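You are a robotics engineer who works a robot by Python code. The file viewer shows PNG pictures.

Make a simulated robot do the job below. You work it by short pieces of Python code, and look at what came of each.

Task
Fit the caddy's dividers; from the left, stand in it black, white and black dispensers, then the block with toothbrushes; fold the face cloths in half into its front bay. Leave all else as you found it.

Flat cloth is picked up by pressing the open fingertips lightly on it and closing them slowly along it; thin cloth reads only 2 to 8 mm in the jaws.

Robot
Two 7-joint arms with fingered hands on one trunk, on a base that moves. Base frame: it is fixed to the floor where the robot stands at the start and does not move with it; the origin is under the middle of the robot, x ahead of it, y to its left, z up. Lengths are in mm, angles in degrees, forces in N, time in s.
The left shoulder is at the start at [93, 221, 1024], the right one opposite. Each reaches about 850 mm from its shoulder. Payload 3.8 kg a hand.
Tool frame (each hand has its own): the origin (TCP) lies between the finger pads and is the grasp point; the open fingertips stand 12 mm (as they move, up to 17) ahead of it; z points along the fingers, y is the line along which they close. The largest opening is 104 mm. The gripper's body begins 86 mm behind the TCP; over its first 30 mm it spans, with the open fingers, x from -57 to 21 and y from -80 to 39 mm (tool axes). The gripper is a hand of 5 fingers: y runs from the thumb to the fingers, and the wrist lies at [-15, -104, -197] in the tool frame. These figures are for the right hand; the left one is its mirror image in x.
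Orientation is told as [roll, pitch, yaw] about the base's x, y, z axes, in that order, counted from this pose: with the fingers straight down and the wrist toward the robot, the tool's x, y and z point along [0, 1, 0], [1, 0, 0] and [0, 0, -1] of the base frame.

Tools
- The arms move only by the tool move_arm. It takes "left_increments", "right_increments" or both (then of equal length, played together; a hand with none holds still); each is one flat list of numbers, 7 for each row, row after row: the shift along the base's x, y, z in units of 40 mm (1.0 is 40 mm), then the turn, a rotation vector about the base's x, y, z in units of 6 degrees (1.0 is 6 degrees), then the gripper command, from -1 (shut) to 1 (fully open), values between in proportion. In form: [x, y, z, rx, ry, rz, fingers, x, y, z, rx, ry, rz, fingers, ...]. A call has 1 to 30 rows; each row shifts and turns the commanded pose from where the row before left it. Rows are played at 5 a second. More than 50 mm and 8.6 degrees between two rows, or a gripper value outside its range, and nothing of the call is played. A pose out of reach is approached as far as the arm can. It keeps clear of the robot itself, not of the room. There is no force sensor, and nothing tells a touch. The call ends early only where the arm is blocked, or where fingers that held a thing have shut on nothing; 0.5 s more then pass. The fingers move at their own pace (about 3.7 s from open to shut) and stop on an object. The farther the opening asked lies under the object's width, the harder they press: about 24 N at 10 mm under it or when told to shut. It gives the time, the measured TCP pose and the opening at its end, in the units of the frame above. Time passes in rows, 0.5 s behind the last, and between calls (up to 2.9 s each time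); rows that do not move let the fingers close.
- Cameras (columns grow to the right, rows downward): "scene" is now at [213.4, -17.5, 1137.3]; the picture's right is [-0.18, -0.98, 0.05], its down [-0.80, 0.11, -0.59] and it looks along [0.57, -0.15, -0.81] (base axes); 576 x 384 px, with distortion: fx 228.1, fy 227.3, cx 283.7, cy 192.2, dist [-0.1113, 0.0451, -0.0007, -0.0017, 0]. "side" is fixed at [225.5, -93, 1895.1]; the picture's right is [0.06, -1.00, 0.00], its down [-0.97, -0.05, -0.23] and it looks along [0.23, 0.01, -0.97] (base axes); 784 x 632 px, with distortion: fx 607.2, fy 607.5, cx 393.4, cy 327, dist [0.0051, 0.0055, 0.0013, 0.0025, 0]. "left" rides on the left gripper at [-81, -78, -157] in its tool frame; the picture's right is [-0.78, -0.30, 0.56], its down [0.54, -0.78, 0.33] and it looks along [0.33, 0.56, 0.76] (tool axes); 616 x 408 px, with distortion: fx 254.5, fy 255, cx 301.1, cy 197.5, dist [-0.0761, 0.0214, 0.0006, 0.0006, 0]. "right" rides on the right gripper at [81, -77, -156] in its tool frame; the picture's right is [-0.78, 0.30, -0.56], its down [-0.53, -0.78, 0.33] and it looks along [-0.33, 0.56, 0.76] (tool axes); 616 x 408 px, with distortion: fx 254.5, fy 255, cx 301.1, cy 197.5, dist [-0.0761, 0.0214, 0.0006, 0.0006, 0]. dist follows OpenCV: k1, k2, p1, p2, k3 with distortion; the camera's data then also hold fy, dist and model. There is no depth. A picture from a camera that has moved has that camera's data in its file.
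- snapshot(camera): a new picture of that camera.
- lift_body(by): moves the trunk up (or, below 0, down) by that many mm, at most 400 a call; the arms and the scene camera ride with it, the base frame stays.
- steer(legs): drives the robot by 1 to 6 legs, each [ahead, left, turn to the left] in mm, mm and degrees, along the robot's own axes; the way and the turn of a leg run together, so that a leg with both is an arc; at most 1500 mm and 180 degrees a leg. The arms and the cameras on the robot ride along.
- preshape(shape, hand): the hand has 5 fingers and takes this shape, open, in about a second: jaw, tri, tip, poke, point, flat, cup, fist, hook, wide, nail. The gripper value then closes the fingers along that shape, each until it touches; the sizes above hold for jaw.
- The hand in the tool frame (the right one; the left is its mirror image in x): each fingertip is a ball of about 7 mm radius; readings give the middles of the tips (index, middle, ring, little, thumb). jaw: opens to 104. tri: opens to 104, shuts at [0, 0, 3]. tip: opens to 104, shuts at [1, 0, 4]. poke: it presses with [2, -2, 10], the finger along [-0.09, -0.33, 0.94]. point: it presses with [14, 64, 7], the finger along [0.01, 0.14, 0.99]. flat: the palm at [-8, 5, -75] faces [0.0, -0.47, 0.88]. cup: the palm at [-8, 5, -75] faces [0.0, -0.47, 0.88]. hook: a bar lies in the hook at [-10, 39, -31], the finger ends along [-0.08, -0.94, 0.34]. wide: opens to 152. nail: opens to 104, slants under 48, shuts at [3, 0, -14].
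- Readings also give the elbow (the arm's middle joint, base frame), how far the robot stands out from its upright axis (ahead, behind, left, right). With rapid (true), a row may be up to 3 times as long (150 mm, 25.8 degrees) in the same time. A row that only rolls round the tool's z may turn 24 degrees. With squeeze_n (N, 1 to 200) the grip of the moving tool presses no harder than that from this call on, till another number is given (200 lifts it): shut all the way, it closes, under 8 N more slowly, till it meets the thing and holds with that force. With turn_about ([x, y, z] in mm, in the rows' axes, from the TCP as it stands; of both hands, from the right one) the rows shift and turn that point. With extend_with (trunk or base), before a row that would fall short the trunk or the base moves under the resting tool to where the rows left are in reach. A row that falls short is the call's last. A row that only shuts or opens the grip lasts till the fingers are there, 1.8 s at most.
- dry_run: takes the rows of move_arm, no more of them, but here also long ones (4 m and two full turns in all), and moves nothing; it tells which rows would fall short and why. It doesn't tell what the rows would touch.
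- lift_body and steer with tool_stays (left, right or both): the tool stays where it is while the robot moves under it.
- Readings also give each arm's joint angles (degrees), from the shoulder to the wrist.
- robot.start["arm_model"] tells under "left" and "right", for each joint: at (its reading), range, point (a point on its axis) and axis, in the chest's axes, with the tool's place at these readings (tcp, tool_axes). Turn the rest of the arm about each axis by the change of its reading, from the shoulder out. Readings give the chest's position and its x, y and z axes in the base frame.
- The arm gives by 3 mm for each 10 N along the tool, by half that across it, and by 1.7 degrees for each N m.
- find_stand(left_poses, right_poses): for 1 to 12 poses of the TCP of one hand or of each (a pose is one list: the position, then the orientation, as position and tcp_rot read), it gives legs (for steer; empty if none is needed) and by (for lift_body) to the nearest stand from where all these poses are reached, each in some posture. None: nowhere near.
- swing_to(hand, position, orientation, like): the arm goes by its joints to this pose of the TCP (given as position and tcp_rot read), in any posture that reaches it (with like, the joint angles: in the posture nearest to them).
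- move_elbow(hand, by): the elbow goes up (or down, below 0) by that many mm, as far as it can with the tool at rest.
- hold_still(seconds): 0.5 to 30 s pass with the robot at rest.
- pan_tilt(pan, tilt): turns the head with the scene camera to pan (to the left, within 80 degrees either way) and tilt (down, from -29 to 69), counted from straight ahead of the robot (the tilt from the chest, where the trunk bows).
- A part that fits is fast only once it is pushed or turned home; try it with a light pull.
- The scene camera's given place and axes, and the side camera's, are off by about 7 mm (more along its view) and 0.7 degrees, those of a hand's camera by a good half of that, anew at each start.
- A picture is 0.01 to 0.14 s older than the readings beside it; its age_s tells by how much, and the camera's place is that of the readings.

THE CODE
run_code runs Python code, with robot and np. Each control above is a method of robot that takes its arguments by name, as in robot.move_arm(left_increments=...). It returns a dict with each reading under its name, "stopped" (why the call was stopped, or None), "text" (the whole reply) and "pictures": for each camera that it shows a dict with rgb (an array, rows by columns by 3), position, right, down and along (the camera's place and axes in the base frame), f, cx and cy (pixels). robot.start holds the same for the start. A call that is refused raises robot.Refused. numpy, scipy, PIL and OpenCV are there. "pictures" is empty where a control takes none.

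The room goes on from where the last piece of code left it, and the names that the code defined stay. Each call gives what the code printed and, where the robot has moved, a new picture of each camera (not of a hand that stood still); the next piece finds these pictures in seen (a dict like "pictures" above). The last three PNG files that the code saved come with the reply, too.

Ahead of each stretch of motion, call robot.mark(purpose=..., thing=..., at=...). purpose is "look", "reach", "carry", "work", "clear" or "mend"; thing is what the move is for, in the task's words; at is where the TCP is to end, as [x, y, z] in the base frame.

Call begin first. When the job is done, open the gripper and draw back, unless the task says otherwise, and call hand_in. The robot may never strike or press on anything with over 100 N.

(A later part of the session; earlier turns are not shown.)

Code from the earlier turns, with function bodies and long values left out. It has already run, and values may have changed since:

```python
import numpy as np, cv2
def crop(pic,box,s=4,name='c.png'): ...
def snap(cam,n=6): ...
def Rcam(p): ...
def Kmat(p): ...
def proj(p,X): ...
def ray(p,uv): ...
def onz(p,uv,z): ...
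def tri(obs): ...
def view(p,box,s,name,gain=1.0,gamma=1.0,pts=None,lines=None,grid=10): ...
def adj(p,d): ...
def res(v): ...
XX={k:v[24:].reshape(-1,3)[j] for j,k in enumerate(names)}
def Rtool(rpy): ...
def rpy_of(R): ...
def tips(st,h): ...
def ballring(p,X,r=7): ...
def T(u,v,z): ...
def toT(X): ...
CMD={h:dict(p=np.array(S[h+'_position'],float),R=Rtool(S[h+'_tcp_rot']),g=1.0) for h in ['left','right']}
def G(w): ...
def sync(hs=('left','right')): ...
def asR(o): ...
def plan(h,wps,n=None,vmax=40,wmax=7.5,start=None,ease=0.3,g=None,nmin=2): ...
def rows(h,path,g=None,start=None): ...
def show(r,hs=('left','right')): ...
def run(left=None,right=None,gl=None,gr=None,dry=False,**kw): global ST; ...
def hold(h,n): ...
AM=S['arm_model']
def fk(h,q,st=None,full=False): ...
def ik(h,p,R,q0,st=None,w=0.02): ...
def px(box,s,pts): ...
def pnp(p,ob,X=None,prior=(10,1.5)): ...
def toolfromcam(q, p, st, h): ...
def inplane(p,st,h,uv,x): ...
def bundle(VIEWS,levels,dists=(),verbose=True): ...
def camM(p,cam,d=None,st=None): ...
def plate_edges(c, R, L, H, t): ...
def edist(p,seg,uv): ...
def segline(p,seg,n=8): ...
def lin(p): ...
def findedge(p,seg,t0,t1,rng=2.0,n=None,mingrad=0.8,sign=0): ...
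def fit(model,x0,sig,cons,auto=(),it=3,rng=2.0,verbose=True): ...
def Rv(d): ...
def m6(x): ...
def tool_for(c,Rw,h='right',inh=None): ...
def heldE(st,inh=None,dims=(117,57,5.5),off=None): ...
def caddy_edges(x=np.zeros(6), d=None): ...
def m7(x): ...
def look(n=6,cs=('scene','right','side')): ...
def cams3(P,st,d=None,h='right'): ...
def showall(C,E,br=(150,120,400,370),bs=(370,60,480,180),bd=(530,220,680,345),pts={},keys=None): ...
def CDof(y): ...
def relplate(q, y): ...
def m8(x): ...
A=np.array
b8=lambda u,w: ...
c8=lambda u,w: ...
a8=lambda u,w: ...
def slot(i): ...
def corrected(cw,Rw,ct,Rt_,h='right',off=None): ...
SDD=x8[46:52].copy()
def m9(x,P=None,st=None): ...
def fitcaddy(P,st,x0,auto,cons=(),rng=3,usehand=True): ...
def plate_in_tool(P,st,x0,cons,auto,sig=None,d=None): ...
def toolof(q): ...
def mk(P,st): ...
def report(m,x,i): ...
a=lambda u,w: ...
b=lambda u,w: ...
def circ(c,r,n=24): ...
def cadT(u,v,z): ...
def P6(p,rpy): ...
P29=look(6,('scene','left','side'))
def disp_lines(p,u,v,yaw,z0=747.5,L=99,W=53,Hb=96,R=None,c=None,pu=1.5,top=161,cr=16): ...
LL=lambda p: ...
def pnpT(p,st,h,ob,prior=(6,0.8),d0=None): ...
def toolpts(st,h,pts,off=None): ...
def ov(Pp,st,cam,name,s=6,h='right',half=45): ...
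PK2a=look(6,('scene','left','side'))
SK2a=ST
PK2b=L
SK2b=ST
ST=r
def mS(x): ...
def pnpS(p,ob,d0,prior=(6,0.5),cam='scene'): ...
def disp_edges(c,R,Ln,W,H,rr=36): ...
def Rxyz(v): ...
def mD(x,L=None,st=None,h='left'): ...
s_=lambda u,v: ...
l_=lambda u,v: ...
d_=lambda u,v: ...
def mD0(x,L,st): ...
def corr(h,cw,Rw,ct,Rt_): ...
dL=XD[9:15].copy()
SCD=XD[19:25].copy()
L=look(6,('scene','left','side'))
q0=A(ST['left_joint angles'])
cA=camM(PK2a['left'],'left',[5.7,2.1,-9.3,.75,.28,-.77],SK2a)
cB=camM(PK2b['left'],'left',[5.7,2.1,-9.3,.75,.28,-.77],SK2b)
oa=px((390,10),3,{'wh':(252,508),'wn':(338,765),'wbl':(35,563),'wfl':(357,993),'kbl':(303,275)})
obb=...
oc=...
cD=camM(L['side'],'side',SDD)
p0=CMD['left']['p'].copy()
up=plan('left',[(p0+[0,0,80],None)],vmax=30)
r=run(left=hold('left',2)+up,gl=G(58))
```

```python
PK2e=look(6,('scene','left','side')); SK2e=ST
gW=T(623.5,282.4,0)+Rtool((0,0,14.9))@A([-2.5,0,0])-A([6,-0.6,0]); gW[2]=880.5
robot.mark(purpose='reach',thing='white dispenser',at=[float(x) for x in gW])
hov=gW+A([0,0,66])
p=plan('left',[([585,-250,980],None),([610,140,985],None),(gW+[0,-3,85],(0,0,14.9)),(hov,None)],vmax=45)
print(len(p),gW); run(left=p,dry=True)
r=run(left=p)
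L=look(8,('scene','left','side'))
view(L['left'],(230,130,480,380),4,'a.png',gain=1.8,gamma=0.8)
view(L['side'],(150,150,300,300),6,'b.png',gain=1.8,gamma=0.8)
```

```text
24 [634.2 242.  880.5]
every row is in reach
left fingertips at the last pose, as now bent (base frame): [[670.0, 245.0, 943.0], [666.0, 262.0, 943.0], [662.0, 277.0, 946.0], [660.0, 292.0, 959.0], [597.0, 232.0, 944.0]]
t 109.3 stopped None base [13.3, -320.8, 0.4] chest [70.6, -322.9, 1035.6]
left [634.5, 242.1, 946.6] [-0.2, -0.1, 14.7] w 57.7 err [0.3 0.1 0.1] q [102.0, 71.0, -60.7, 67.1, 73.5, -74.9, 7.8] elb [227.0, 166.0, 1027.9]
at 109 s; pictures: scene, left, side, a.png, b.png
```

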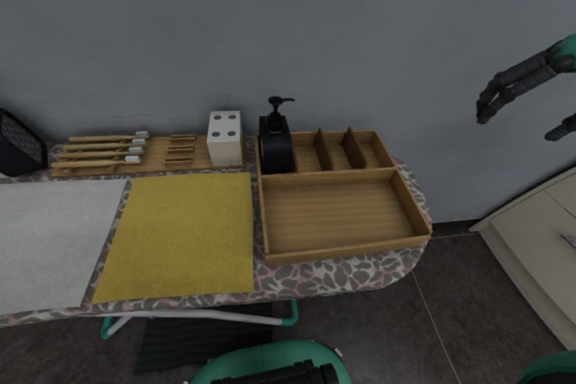

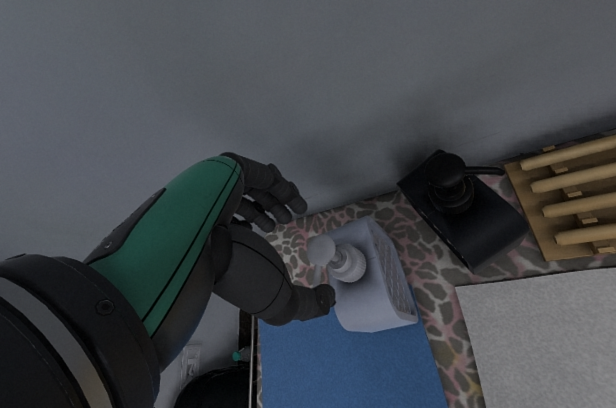

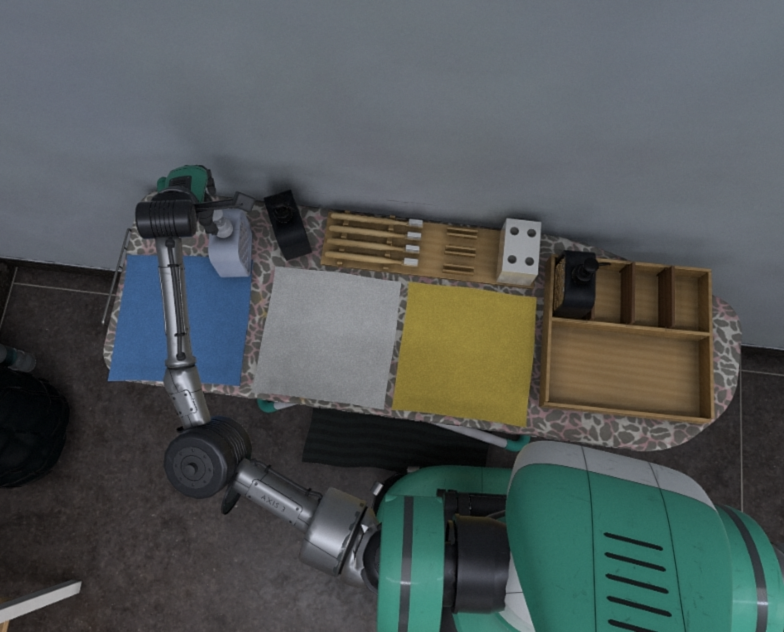

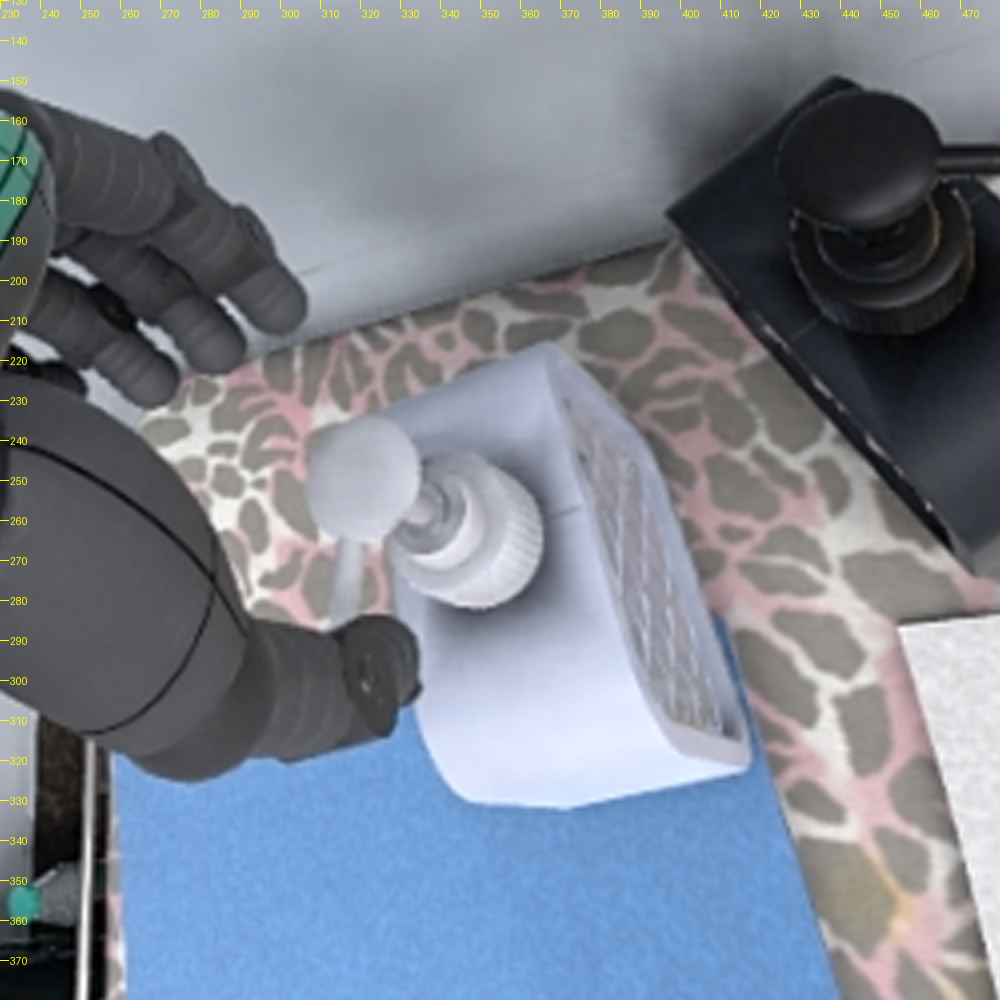

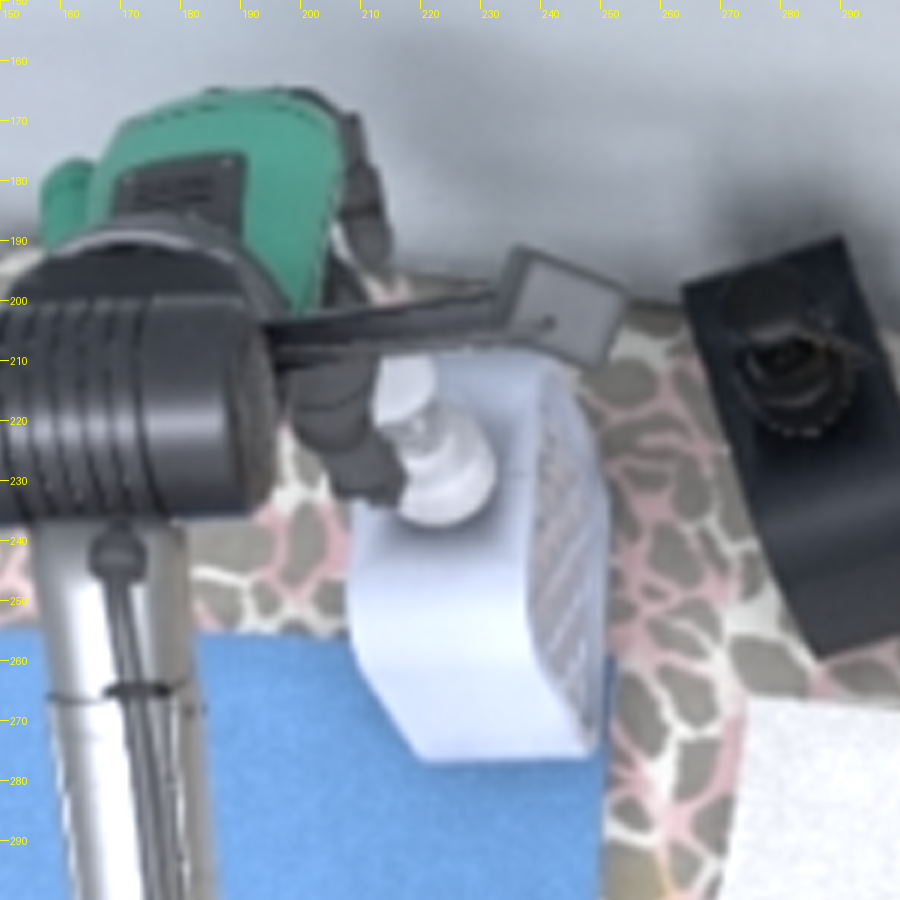

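```python
PWa=L; SWa=ST
def intool(X,st,h='left'): return Rtool(st[h+'_tcp_rot']).T@(A(X)-A(st[h+'_position']))
X,e=tri([(P29['left'],(317.5,251)),(PK2a['left'],(267.8,230))]); print('K2 head told',X,e,'in tool at grasp',intool(X,SK2a))
hw=(230+362/4,130+479/4)
for z in (915,919,923,927):
    Y=onz(L['left'],hw,z); print(z,Y,intool(Y,ST))
XX.update({'wh':T(623.5,281.4,912.4),'wbr':T(671.4,260.9,835.9),'wfr':T(564.6,247.1,757.8),'kbl':T(698.7,225.5,834.4)})
view(L['left'],(380,100,616,408),3.2,'a.png',gain=1.8,gamma=0.8,pts=proj(camM(L['left'],'left',[6,-.6,-9.3,.75,.28,-.77]),[XX[k] for k in ('W_bl','L_br','R_fl','K1_bl','K1_br','K1_fl0','K1_fr0','K1_top','wbr','wfr')]))
```

```text
K2 head told [668.6 347.1 920. ] [array([ 0.4, -0.9]), array([-0.5,  1.1])] in tool at grasp [ -0.7   0.5 -39.7]
915 [636.2 243.9 915. ] [ 1.4  2.  31.6]
919 [634.9 241.8 919. ] [-0.3  0.3 27.6]
923 [633.7 239.7 923. ] [-2.1 -1.4 23.6]
927 [632.5 237.5 927. ] [-3.8 -3.1 19.6]
at 109 s; pictures: a.png
```

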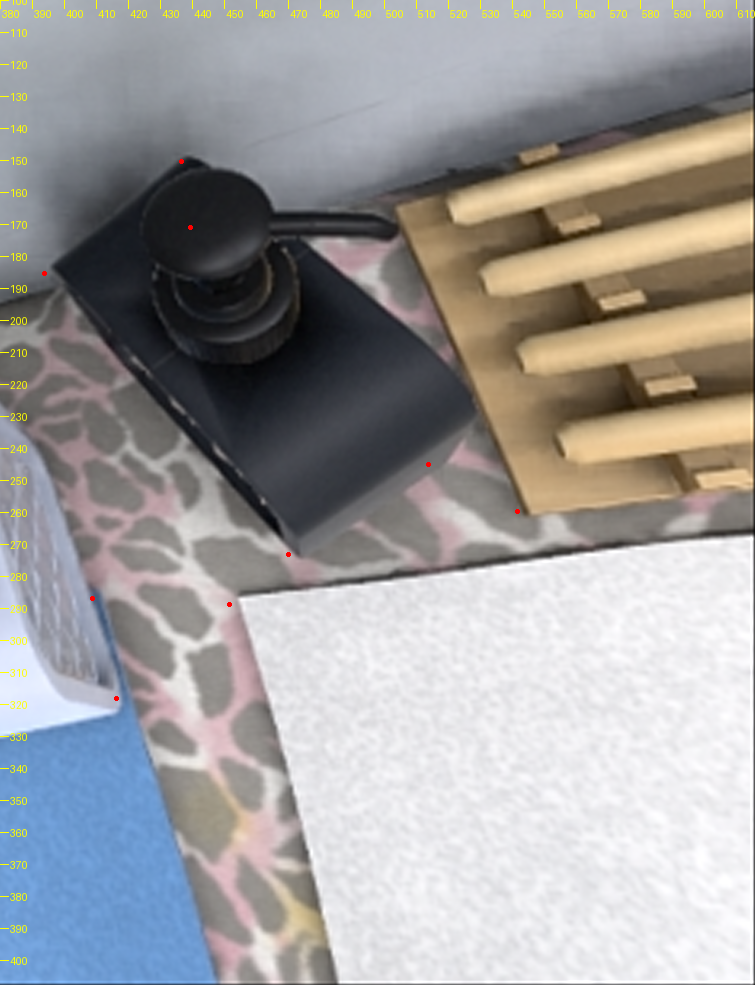

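```python
ob=px((380,100),3.2,{'W_bl':(238,597),'R_fl':(528,516),'K1_bl':(52,267),'K1_br':(187,157),'K1_fl0':(299,556),'K1_top':(208,222)}); ob['Wd_top']=hw; ob['wbr']=(230+548/4,130+341/4)
dW,q=pnpT(L['left'],ST,'left',ob,d0=A([6,-.6,-9.3,.75,.28,-.77]))
tgt=CMD['left']['p'].copy(); tgt[:2]+=(Rtool((0,0,14.9))@A([-0.5,-1,0]))[:2]; tgt[2]=882
p=plan('left',[(tgt,None)],vmax=16)
r=run(left=p)
L=look(4,('left',))
view(L['left'],(200,120,460,380),4,'a.png',gain=1.8,gamma=0.8)
```

```text
d [6.02, 3.22, -10.44, 0.35, 0.16, -0.77] {'W_bl': [-0.1, 2.4], 'R_fl': [-0.1, -1.6], 'K1_bl': [0.6, 0.8], 'K1_br': [1.6, 0.3], 'K1_fl0': [-0.6, -0.5], 'K1_top': [-0.3, -0.4], 'Wd_top': [-1.1, 0.4], 'wbr': [1.7, -0.3]}
t 110.9 stopped None base [13.3, -320.8, 0.4] chest [70.5, -323.0, 1035.6]
left [633.4, 240.6, 881.7] [-0.2, -0.1, 14.8] w 57.7 err [ 0.  -0.7 -0.3] q [92.9, 74.6, -61.9, 71.8, 75.4, -65.8, 10.7] elb [210.0, 172.9, 1011.9]
at 111 s; pictures: scene, left, side, a.png
```

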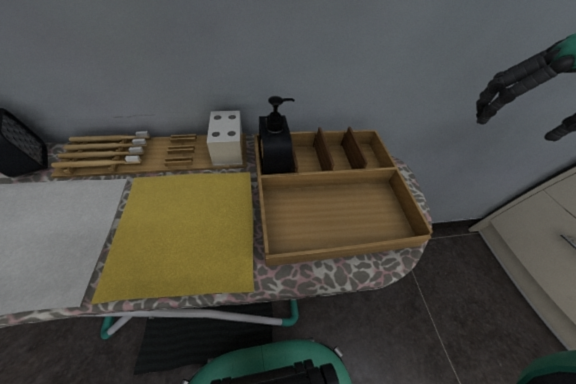

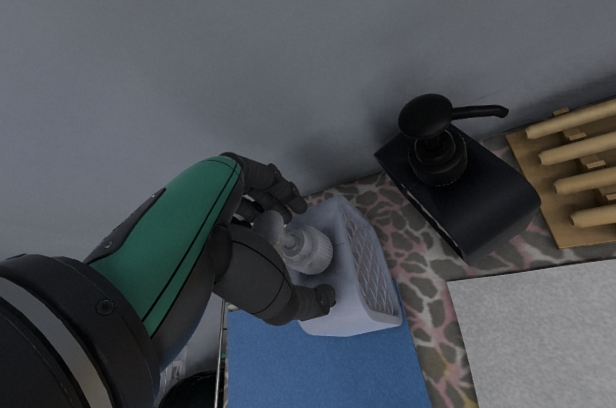

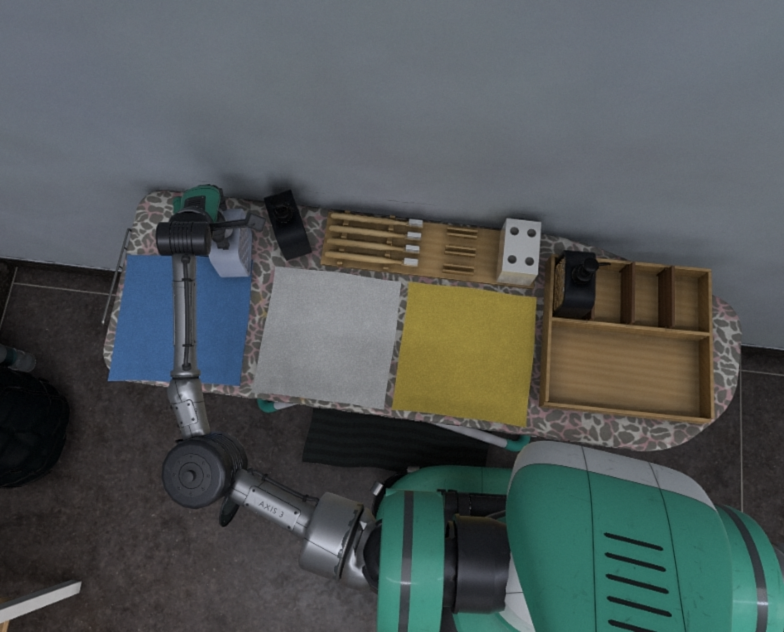

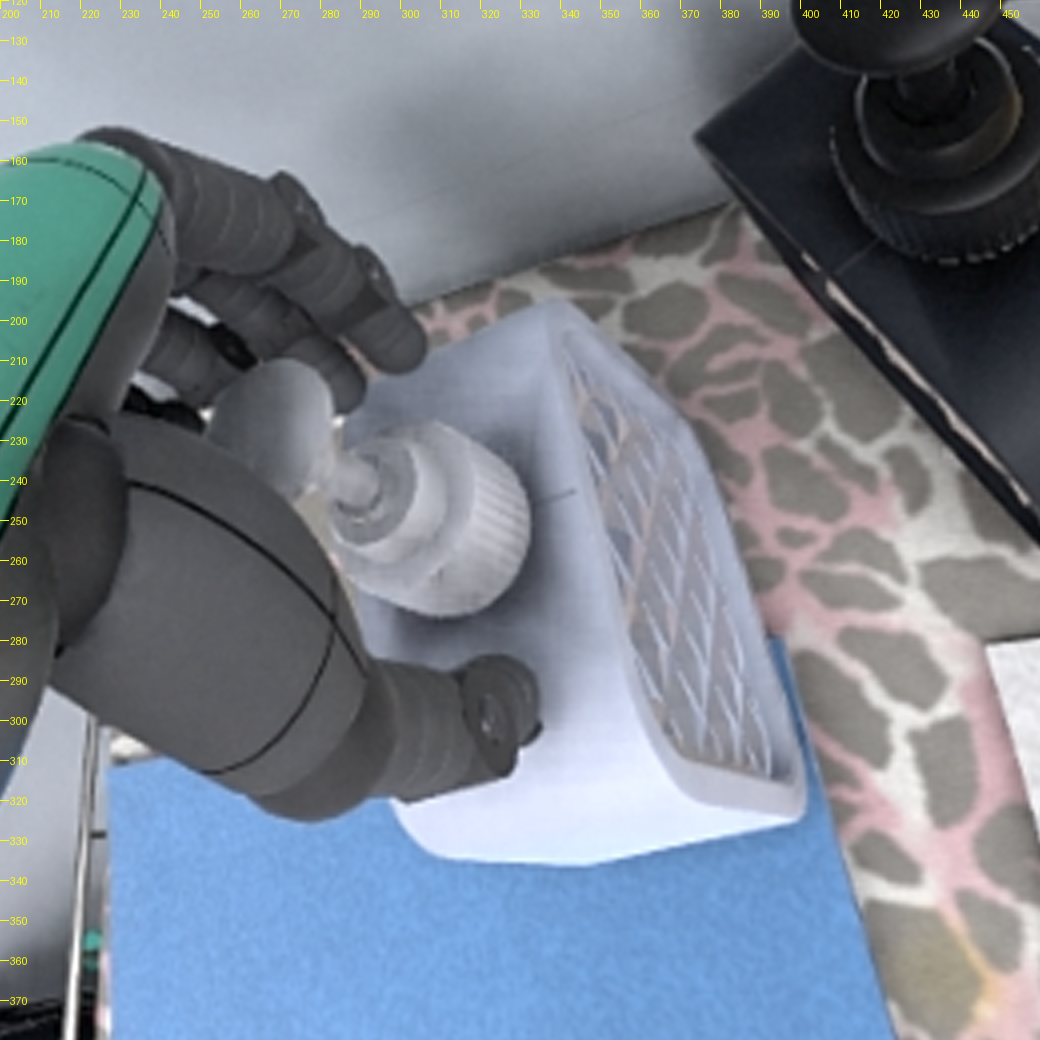

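```python
PWb=look(6,('left','side')); SWb=ST
X,e=tri([(PWa['left'],hw),(PWb['left'],(267,229))]); print('head told',X,e,intool(X,ST))
r=run(left=hold('left',2),gl=G(18)); print(r['left_fingertips'])
PWc=look(4,('left','side')); SWc=ST
view(PWc['left'],(200,120,460,380),4,'a.png',gain=1.8,gamma=0.8)
```

```text
head told [634.3 240.  922. ] [array([ 0.1, -0.4]), array([-0.2,  0.5])] [ -0.9   0.8 -40.3]
t 112.6 stopped None base [13.3, -320.8, 0.4] chest [70.3, -323.1, 1035.6]
left [633.3, 240.8, 882.4] [-0.2, -0.1, 14.8] w 26.7 err [-0.1 -0.5  0.4] q [93.0, 74.6, -61.9, 71.7, 75.4, -65.9, 10.7] elb [210.0, 173.2, 1012.8]
[[-5.9, 20.7, 4.8], [11.2, 19.4, 3.7], [26.2, 15.4, 1.0], [42.6, 16.8, -12.8], [0.7, -21.8, 3.7]]
at 113 s; pictures: scene, left, side, a.png
```

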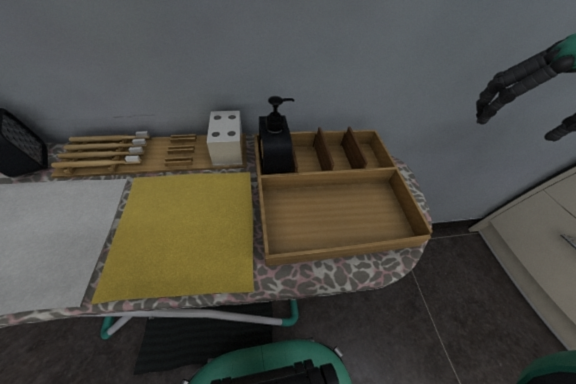

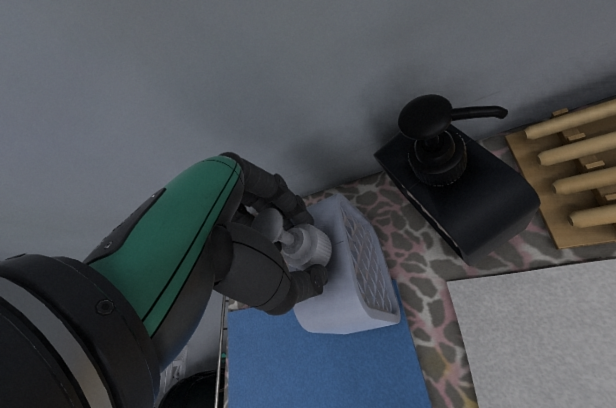

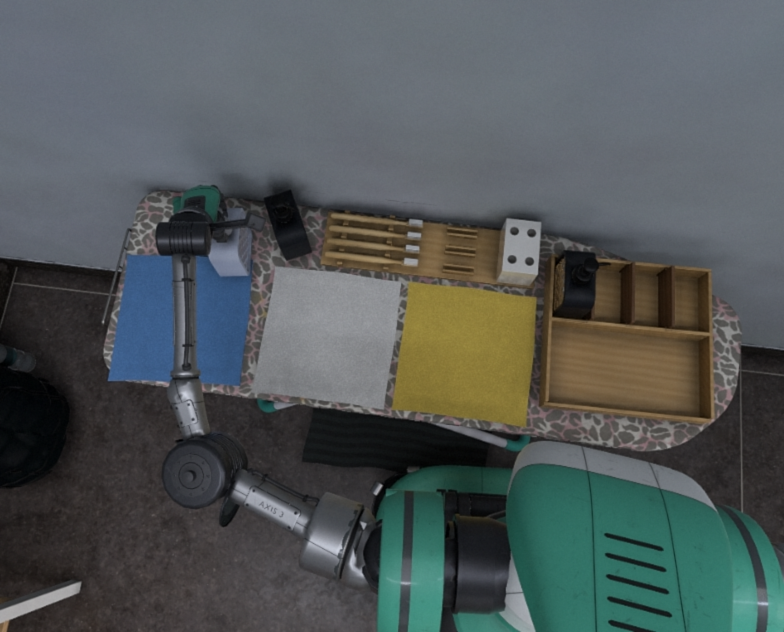

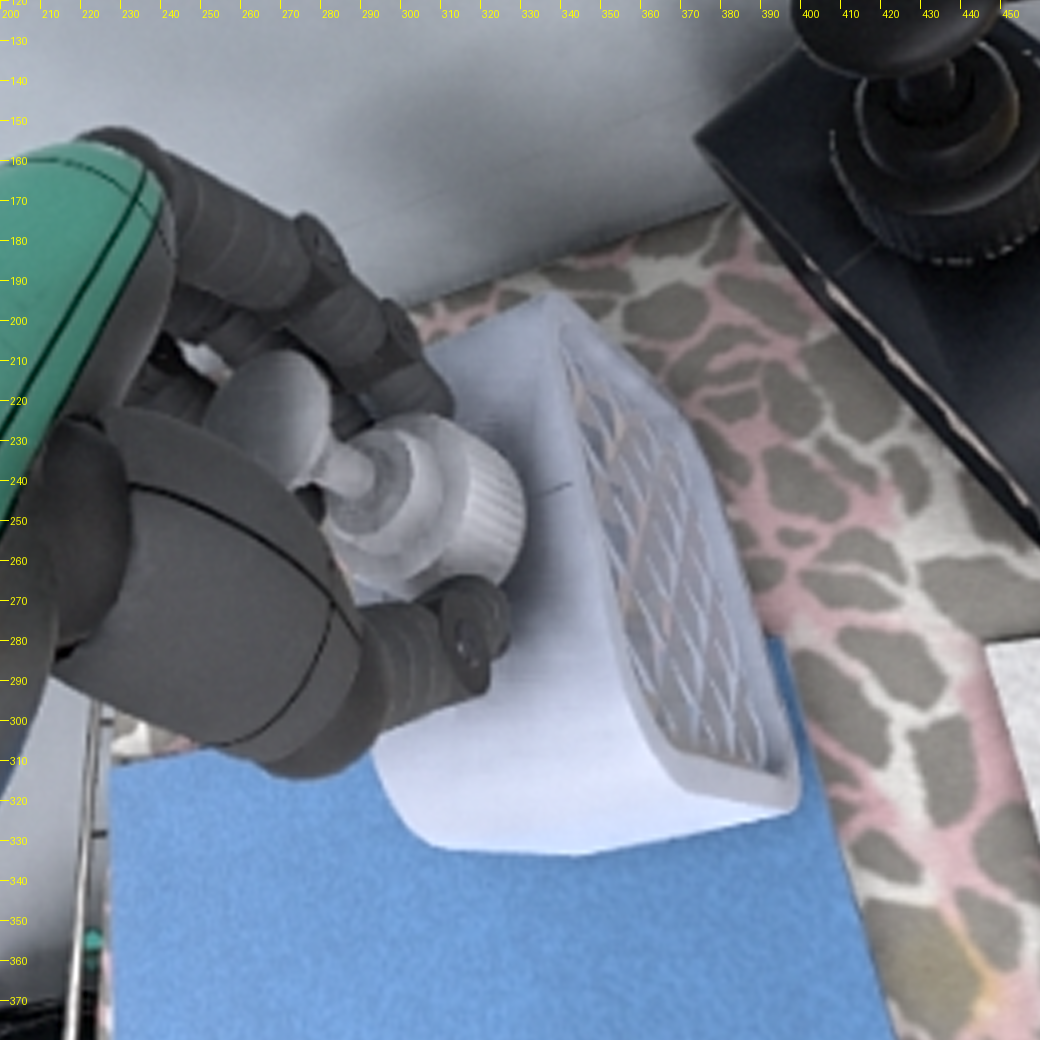

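```python
S_=look(8,('scene','side'))
view(S_['scene'],(250,85,310,145),15,'a.png',gain=2,gamma=0.7,grid=5)
view(S_['side'],(545,240,625,320),12,'b.png',gain=3,gamma=0.6,grid=5)
view(PK2e['left'],(300,200,400,300),9,'c.png',gain=4,gamma=0.6,grid=5)
```

```text
at 113 s; pictures: a.png, b.png, c.png
```

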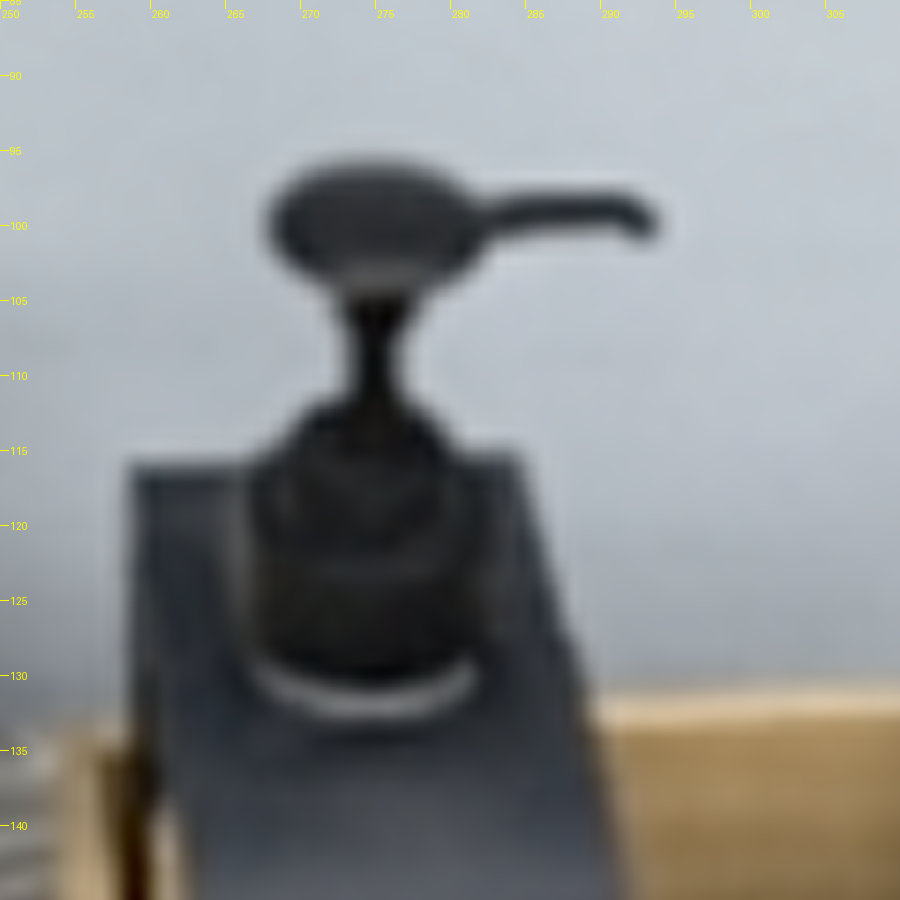

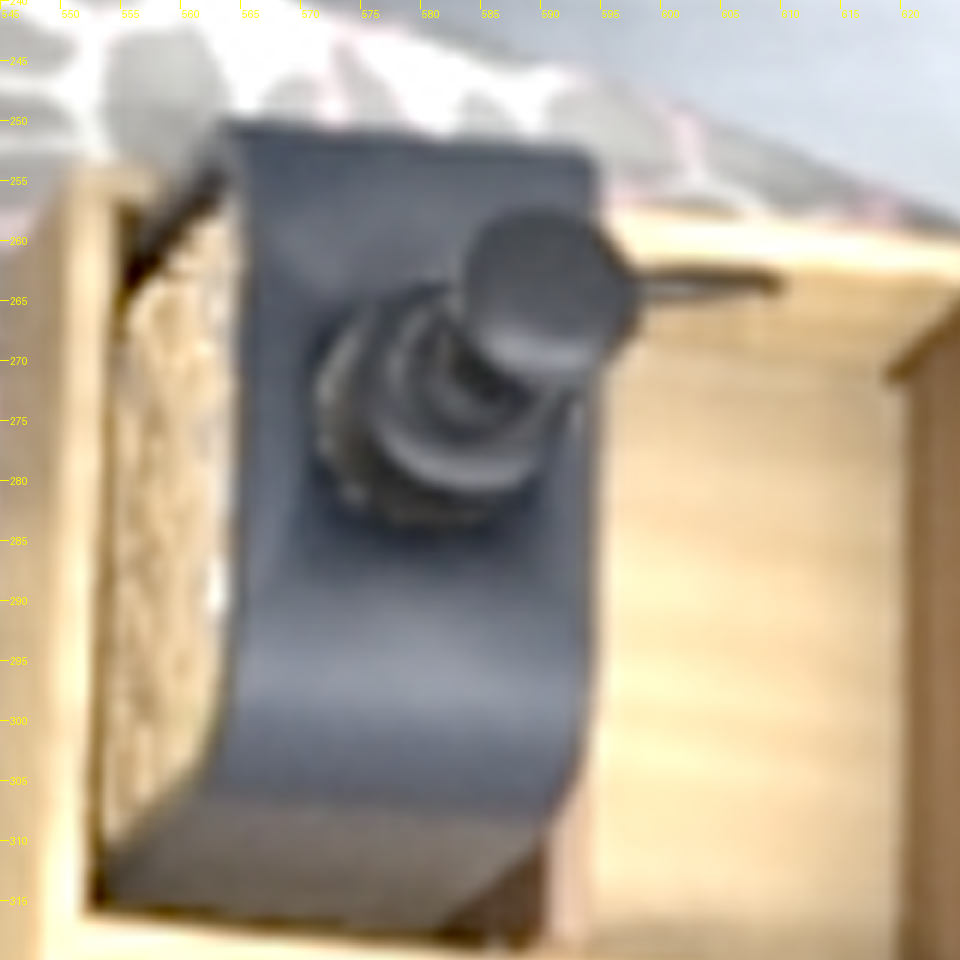

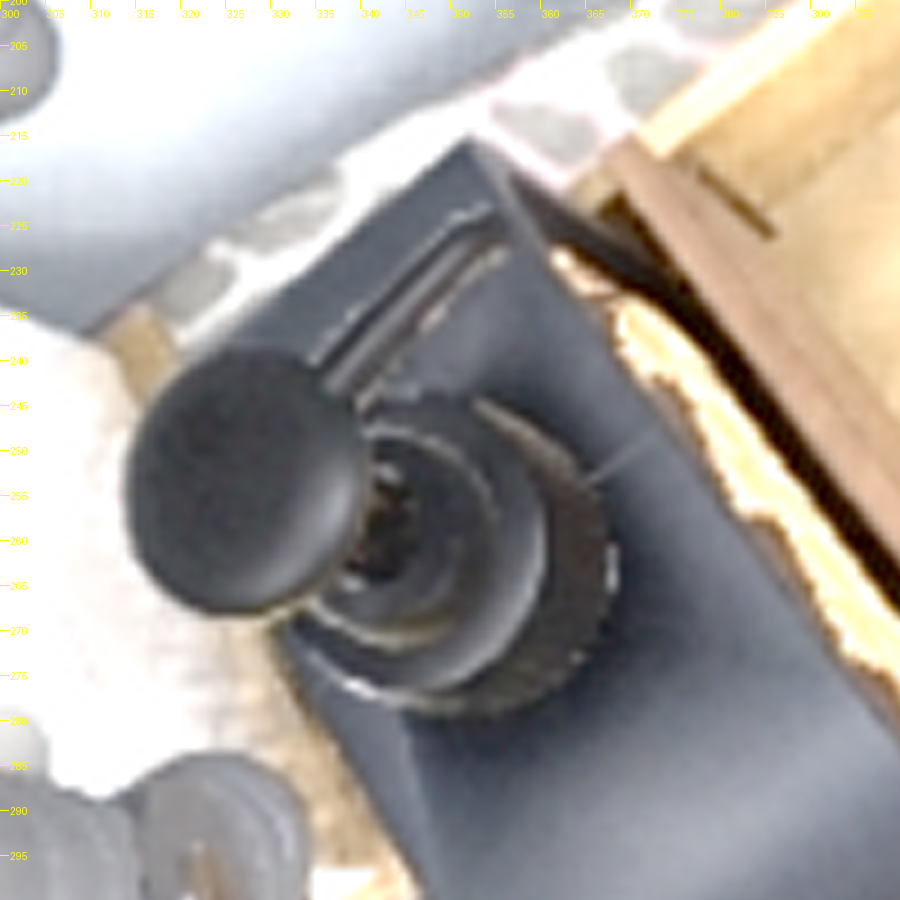

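```python
cs=camM(S_['scene'],'scene',SCD); cd=camM(S_['side'],'side',SDD); cl=camM(PK2e['left'],'left',dL,SK2e)
K2h,e=tri([(cs,(275,100)),(cd,(590.8,264.3)),(cl,(327.3,253.5))]); print('head',K2h,e)
K2n,e=tri([(cs,(293.6,100.2)),(cd,(610,263.7)),(cl,(355.7,224.7))]); print('nozzle end',K2n,e)
X,e=tri([(cs,(284.7,115)),(cd,(594.7,252.3)),(cl,(352.4,215.1))]); print('back right top',X,e)
X,e=tri([(cs,(258.5,115.8)),(cd,(563.5,250))]); print('back left top',X,e)
```

```text
head [ 583.  -406.7  918.2] [array([-0. ,  0.4]), array([0.4, 0. ]), array([-1., -0.])]
nozzle end [ 587.9 -440.8  913.7] [array([-0.3,  0.2]), array([ 0.6, -0.1]), array([-0.3,  0.2])]
back right top [ 630.  -435.8  852.7] [array([-0.6,  0.3]), array([0.9, 0.2]), array([-0.5, -0.4])]
back left top [ 631.9 -380.2  852.8] [array([-0.9,  0.4]), array([ 1.2, -0.2])]
at 113 s; pictures: none, as the robot has not moved
```

```python
p0=CMD['left']['p'].copy()
hov=A([588,-480.,962.])
robot.mark(purpose='carry',thing='white dispenser',at=[590.,-475.,888.])
p=plan('left',[(p0+[0,0,28],None),(p0+[-50,0,70],None),([515,170,972],None),([480,-120,975],(0,0,8)),([463,-385,975],(0,-0.8,6.1)),([478,-470,972],None),([520,-483,968],None),(hov,None)],vmax=46,ease=0.22)
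print(len(p)); print(np.round([x[0] for x in p]).tolist())
run(left=p[:30],dry=True)
```

```text
29
[[633.0, 241.0, 886.0], [633.0, 241.0, 896.0], [633.0, 241.0, 911.0], [622.0, 241.0, 929.0], [593.0, 241.0, 948.0], [564.0, 234.0, 959.0], [531.0, 201.0, 969.0], [513.0, 163.0, 972.0], [505.0, 127.0, 973.0], [498.0, 87.0, 974.0], [493.0, 44.0, 974.0], [489.0, 0.0, 975.0], [486.0, -44.0, 975.0], [483.0, -88.0, 975.0], [479.0, -130.0, 975.0], [476.0, -172.0, 975.0], [472.0, -214.0, 975.0], [468.0, -256.0, 975.0], [466.0, -298.0, 975.0], [464.0, -340.0, 975.0], [463.0, -381.0, 975.0], [466.0, -428.0, 974.0], [476.0, -467.0, 972.0], [505.0, -481.0, 969.0], [535.0, -483.0, 967.0], [558.0, -482.0, 965.0], [575.0, -481.0, 963.0], [585.0, -480.0, 962.0], [588.0, -480.0, 962.0]]
every row is in reach
left fingertips at the last pose, as now bent (base frame): [[609.0, -484.0, 959.0], [606.0, -467.0, 959.0], [599.0, -452.0, 962.0], [599.0, -436.0, 975.0], [565.0, -483.0, 959.0]]
at 113 s; pictures: scene, side
```

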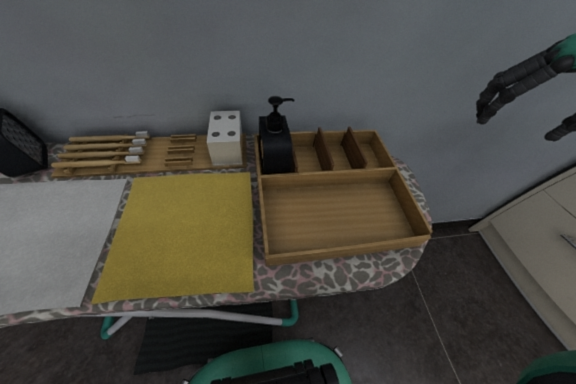

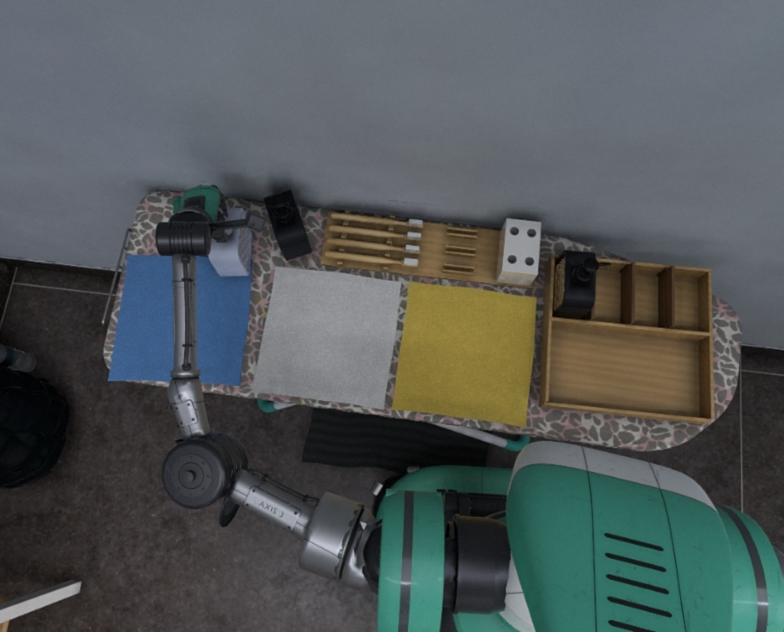

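```python
r=run(left=p); print(r['left_fingertips'])
L=look(8,('scene','left','side'))
view(L['scene'],(220,20,420,220),5,'a.png',gain=1.8,gamma=0.8)
view(L['left'],(250,100,550,400),3.5,'b.png',gain=1.8,gamma=0.8)
view(L['side'],(540,200,720,380),5,'c.png',gain=1.8,gamma=0.8)
```

```text
t 118.8 stopped None base [13.3, -320.8, 0.4] chest [70.5, -323.2, 1035.7]
left [587.5, -480.5, 961.4] [0.1, -0.8, 6.1] w 24.2 err [-0.5 -0.5 -0.6] q [127.5, -7.0, -90.7, 69.1, 72.7, -88.9, 81.6] elb [376.1, -165.9, 1124.1]
[[-7.5, 21.3, 3.9], [11.2, 19.4, 3.7], [27.2, 13.8, 0.8], [43.1, 16.2, -12.0], [0.7, -21.8, 3.7]]
at 119 s; pictures: scene, left, side, a.png, b.png, c.png
```

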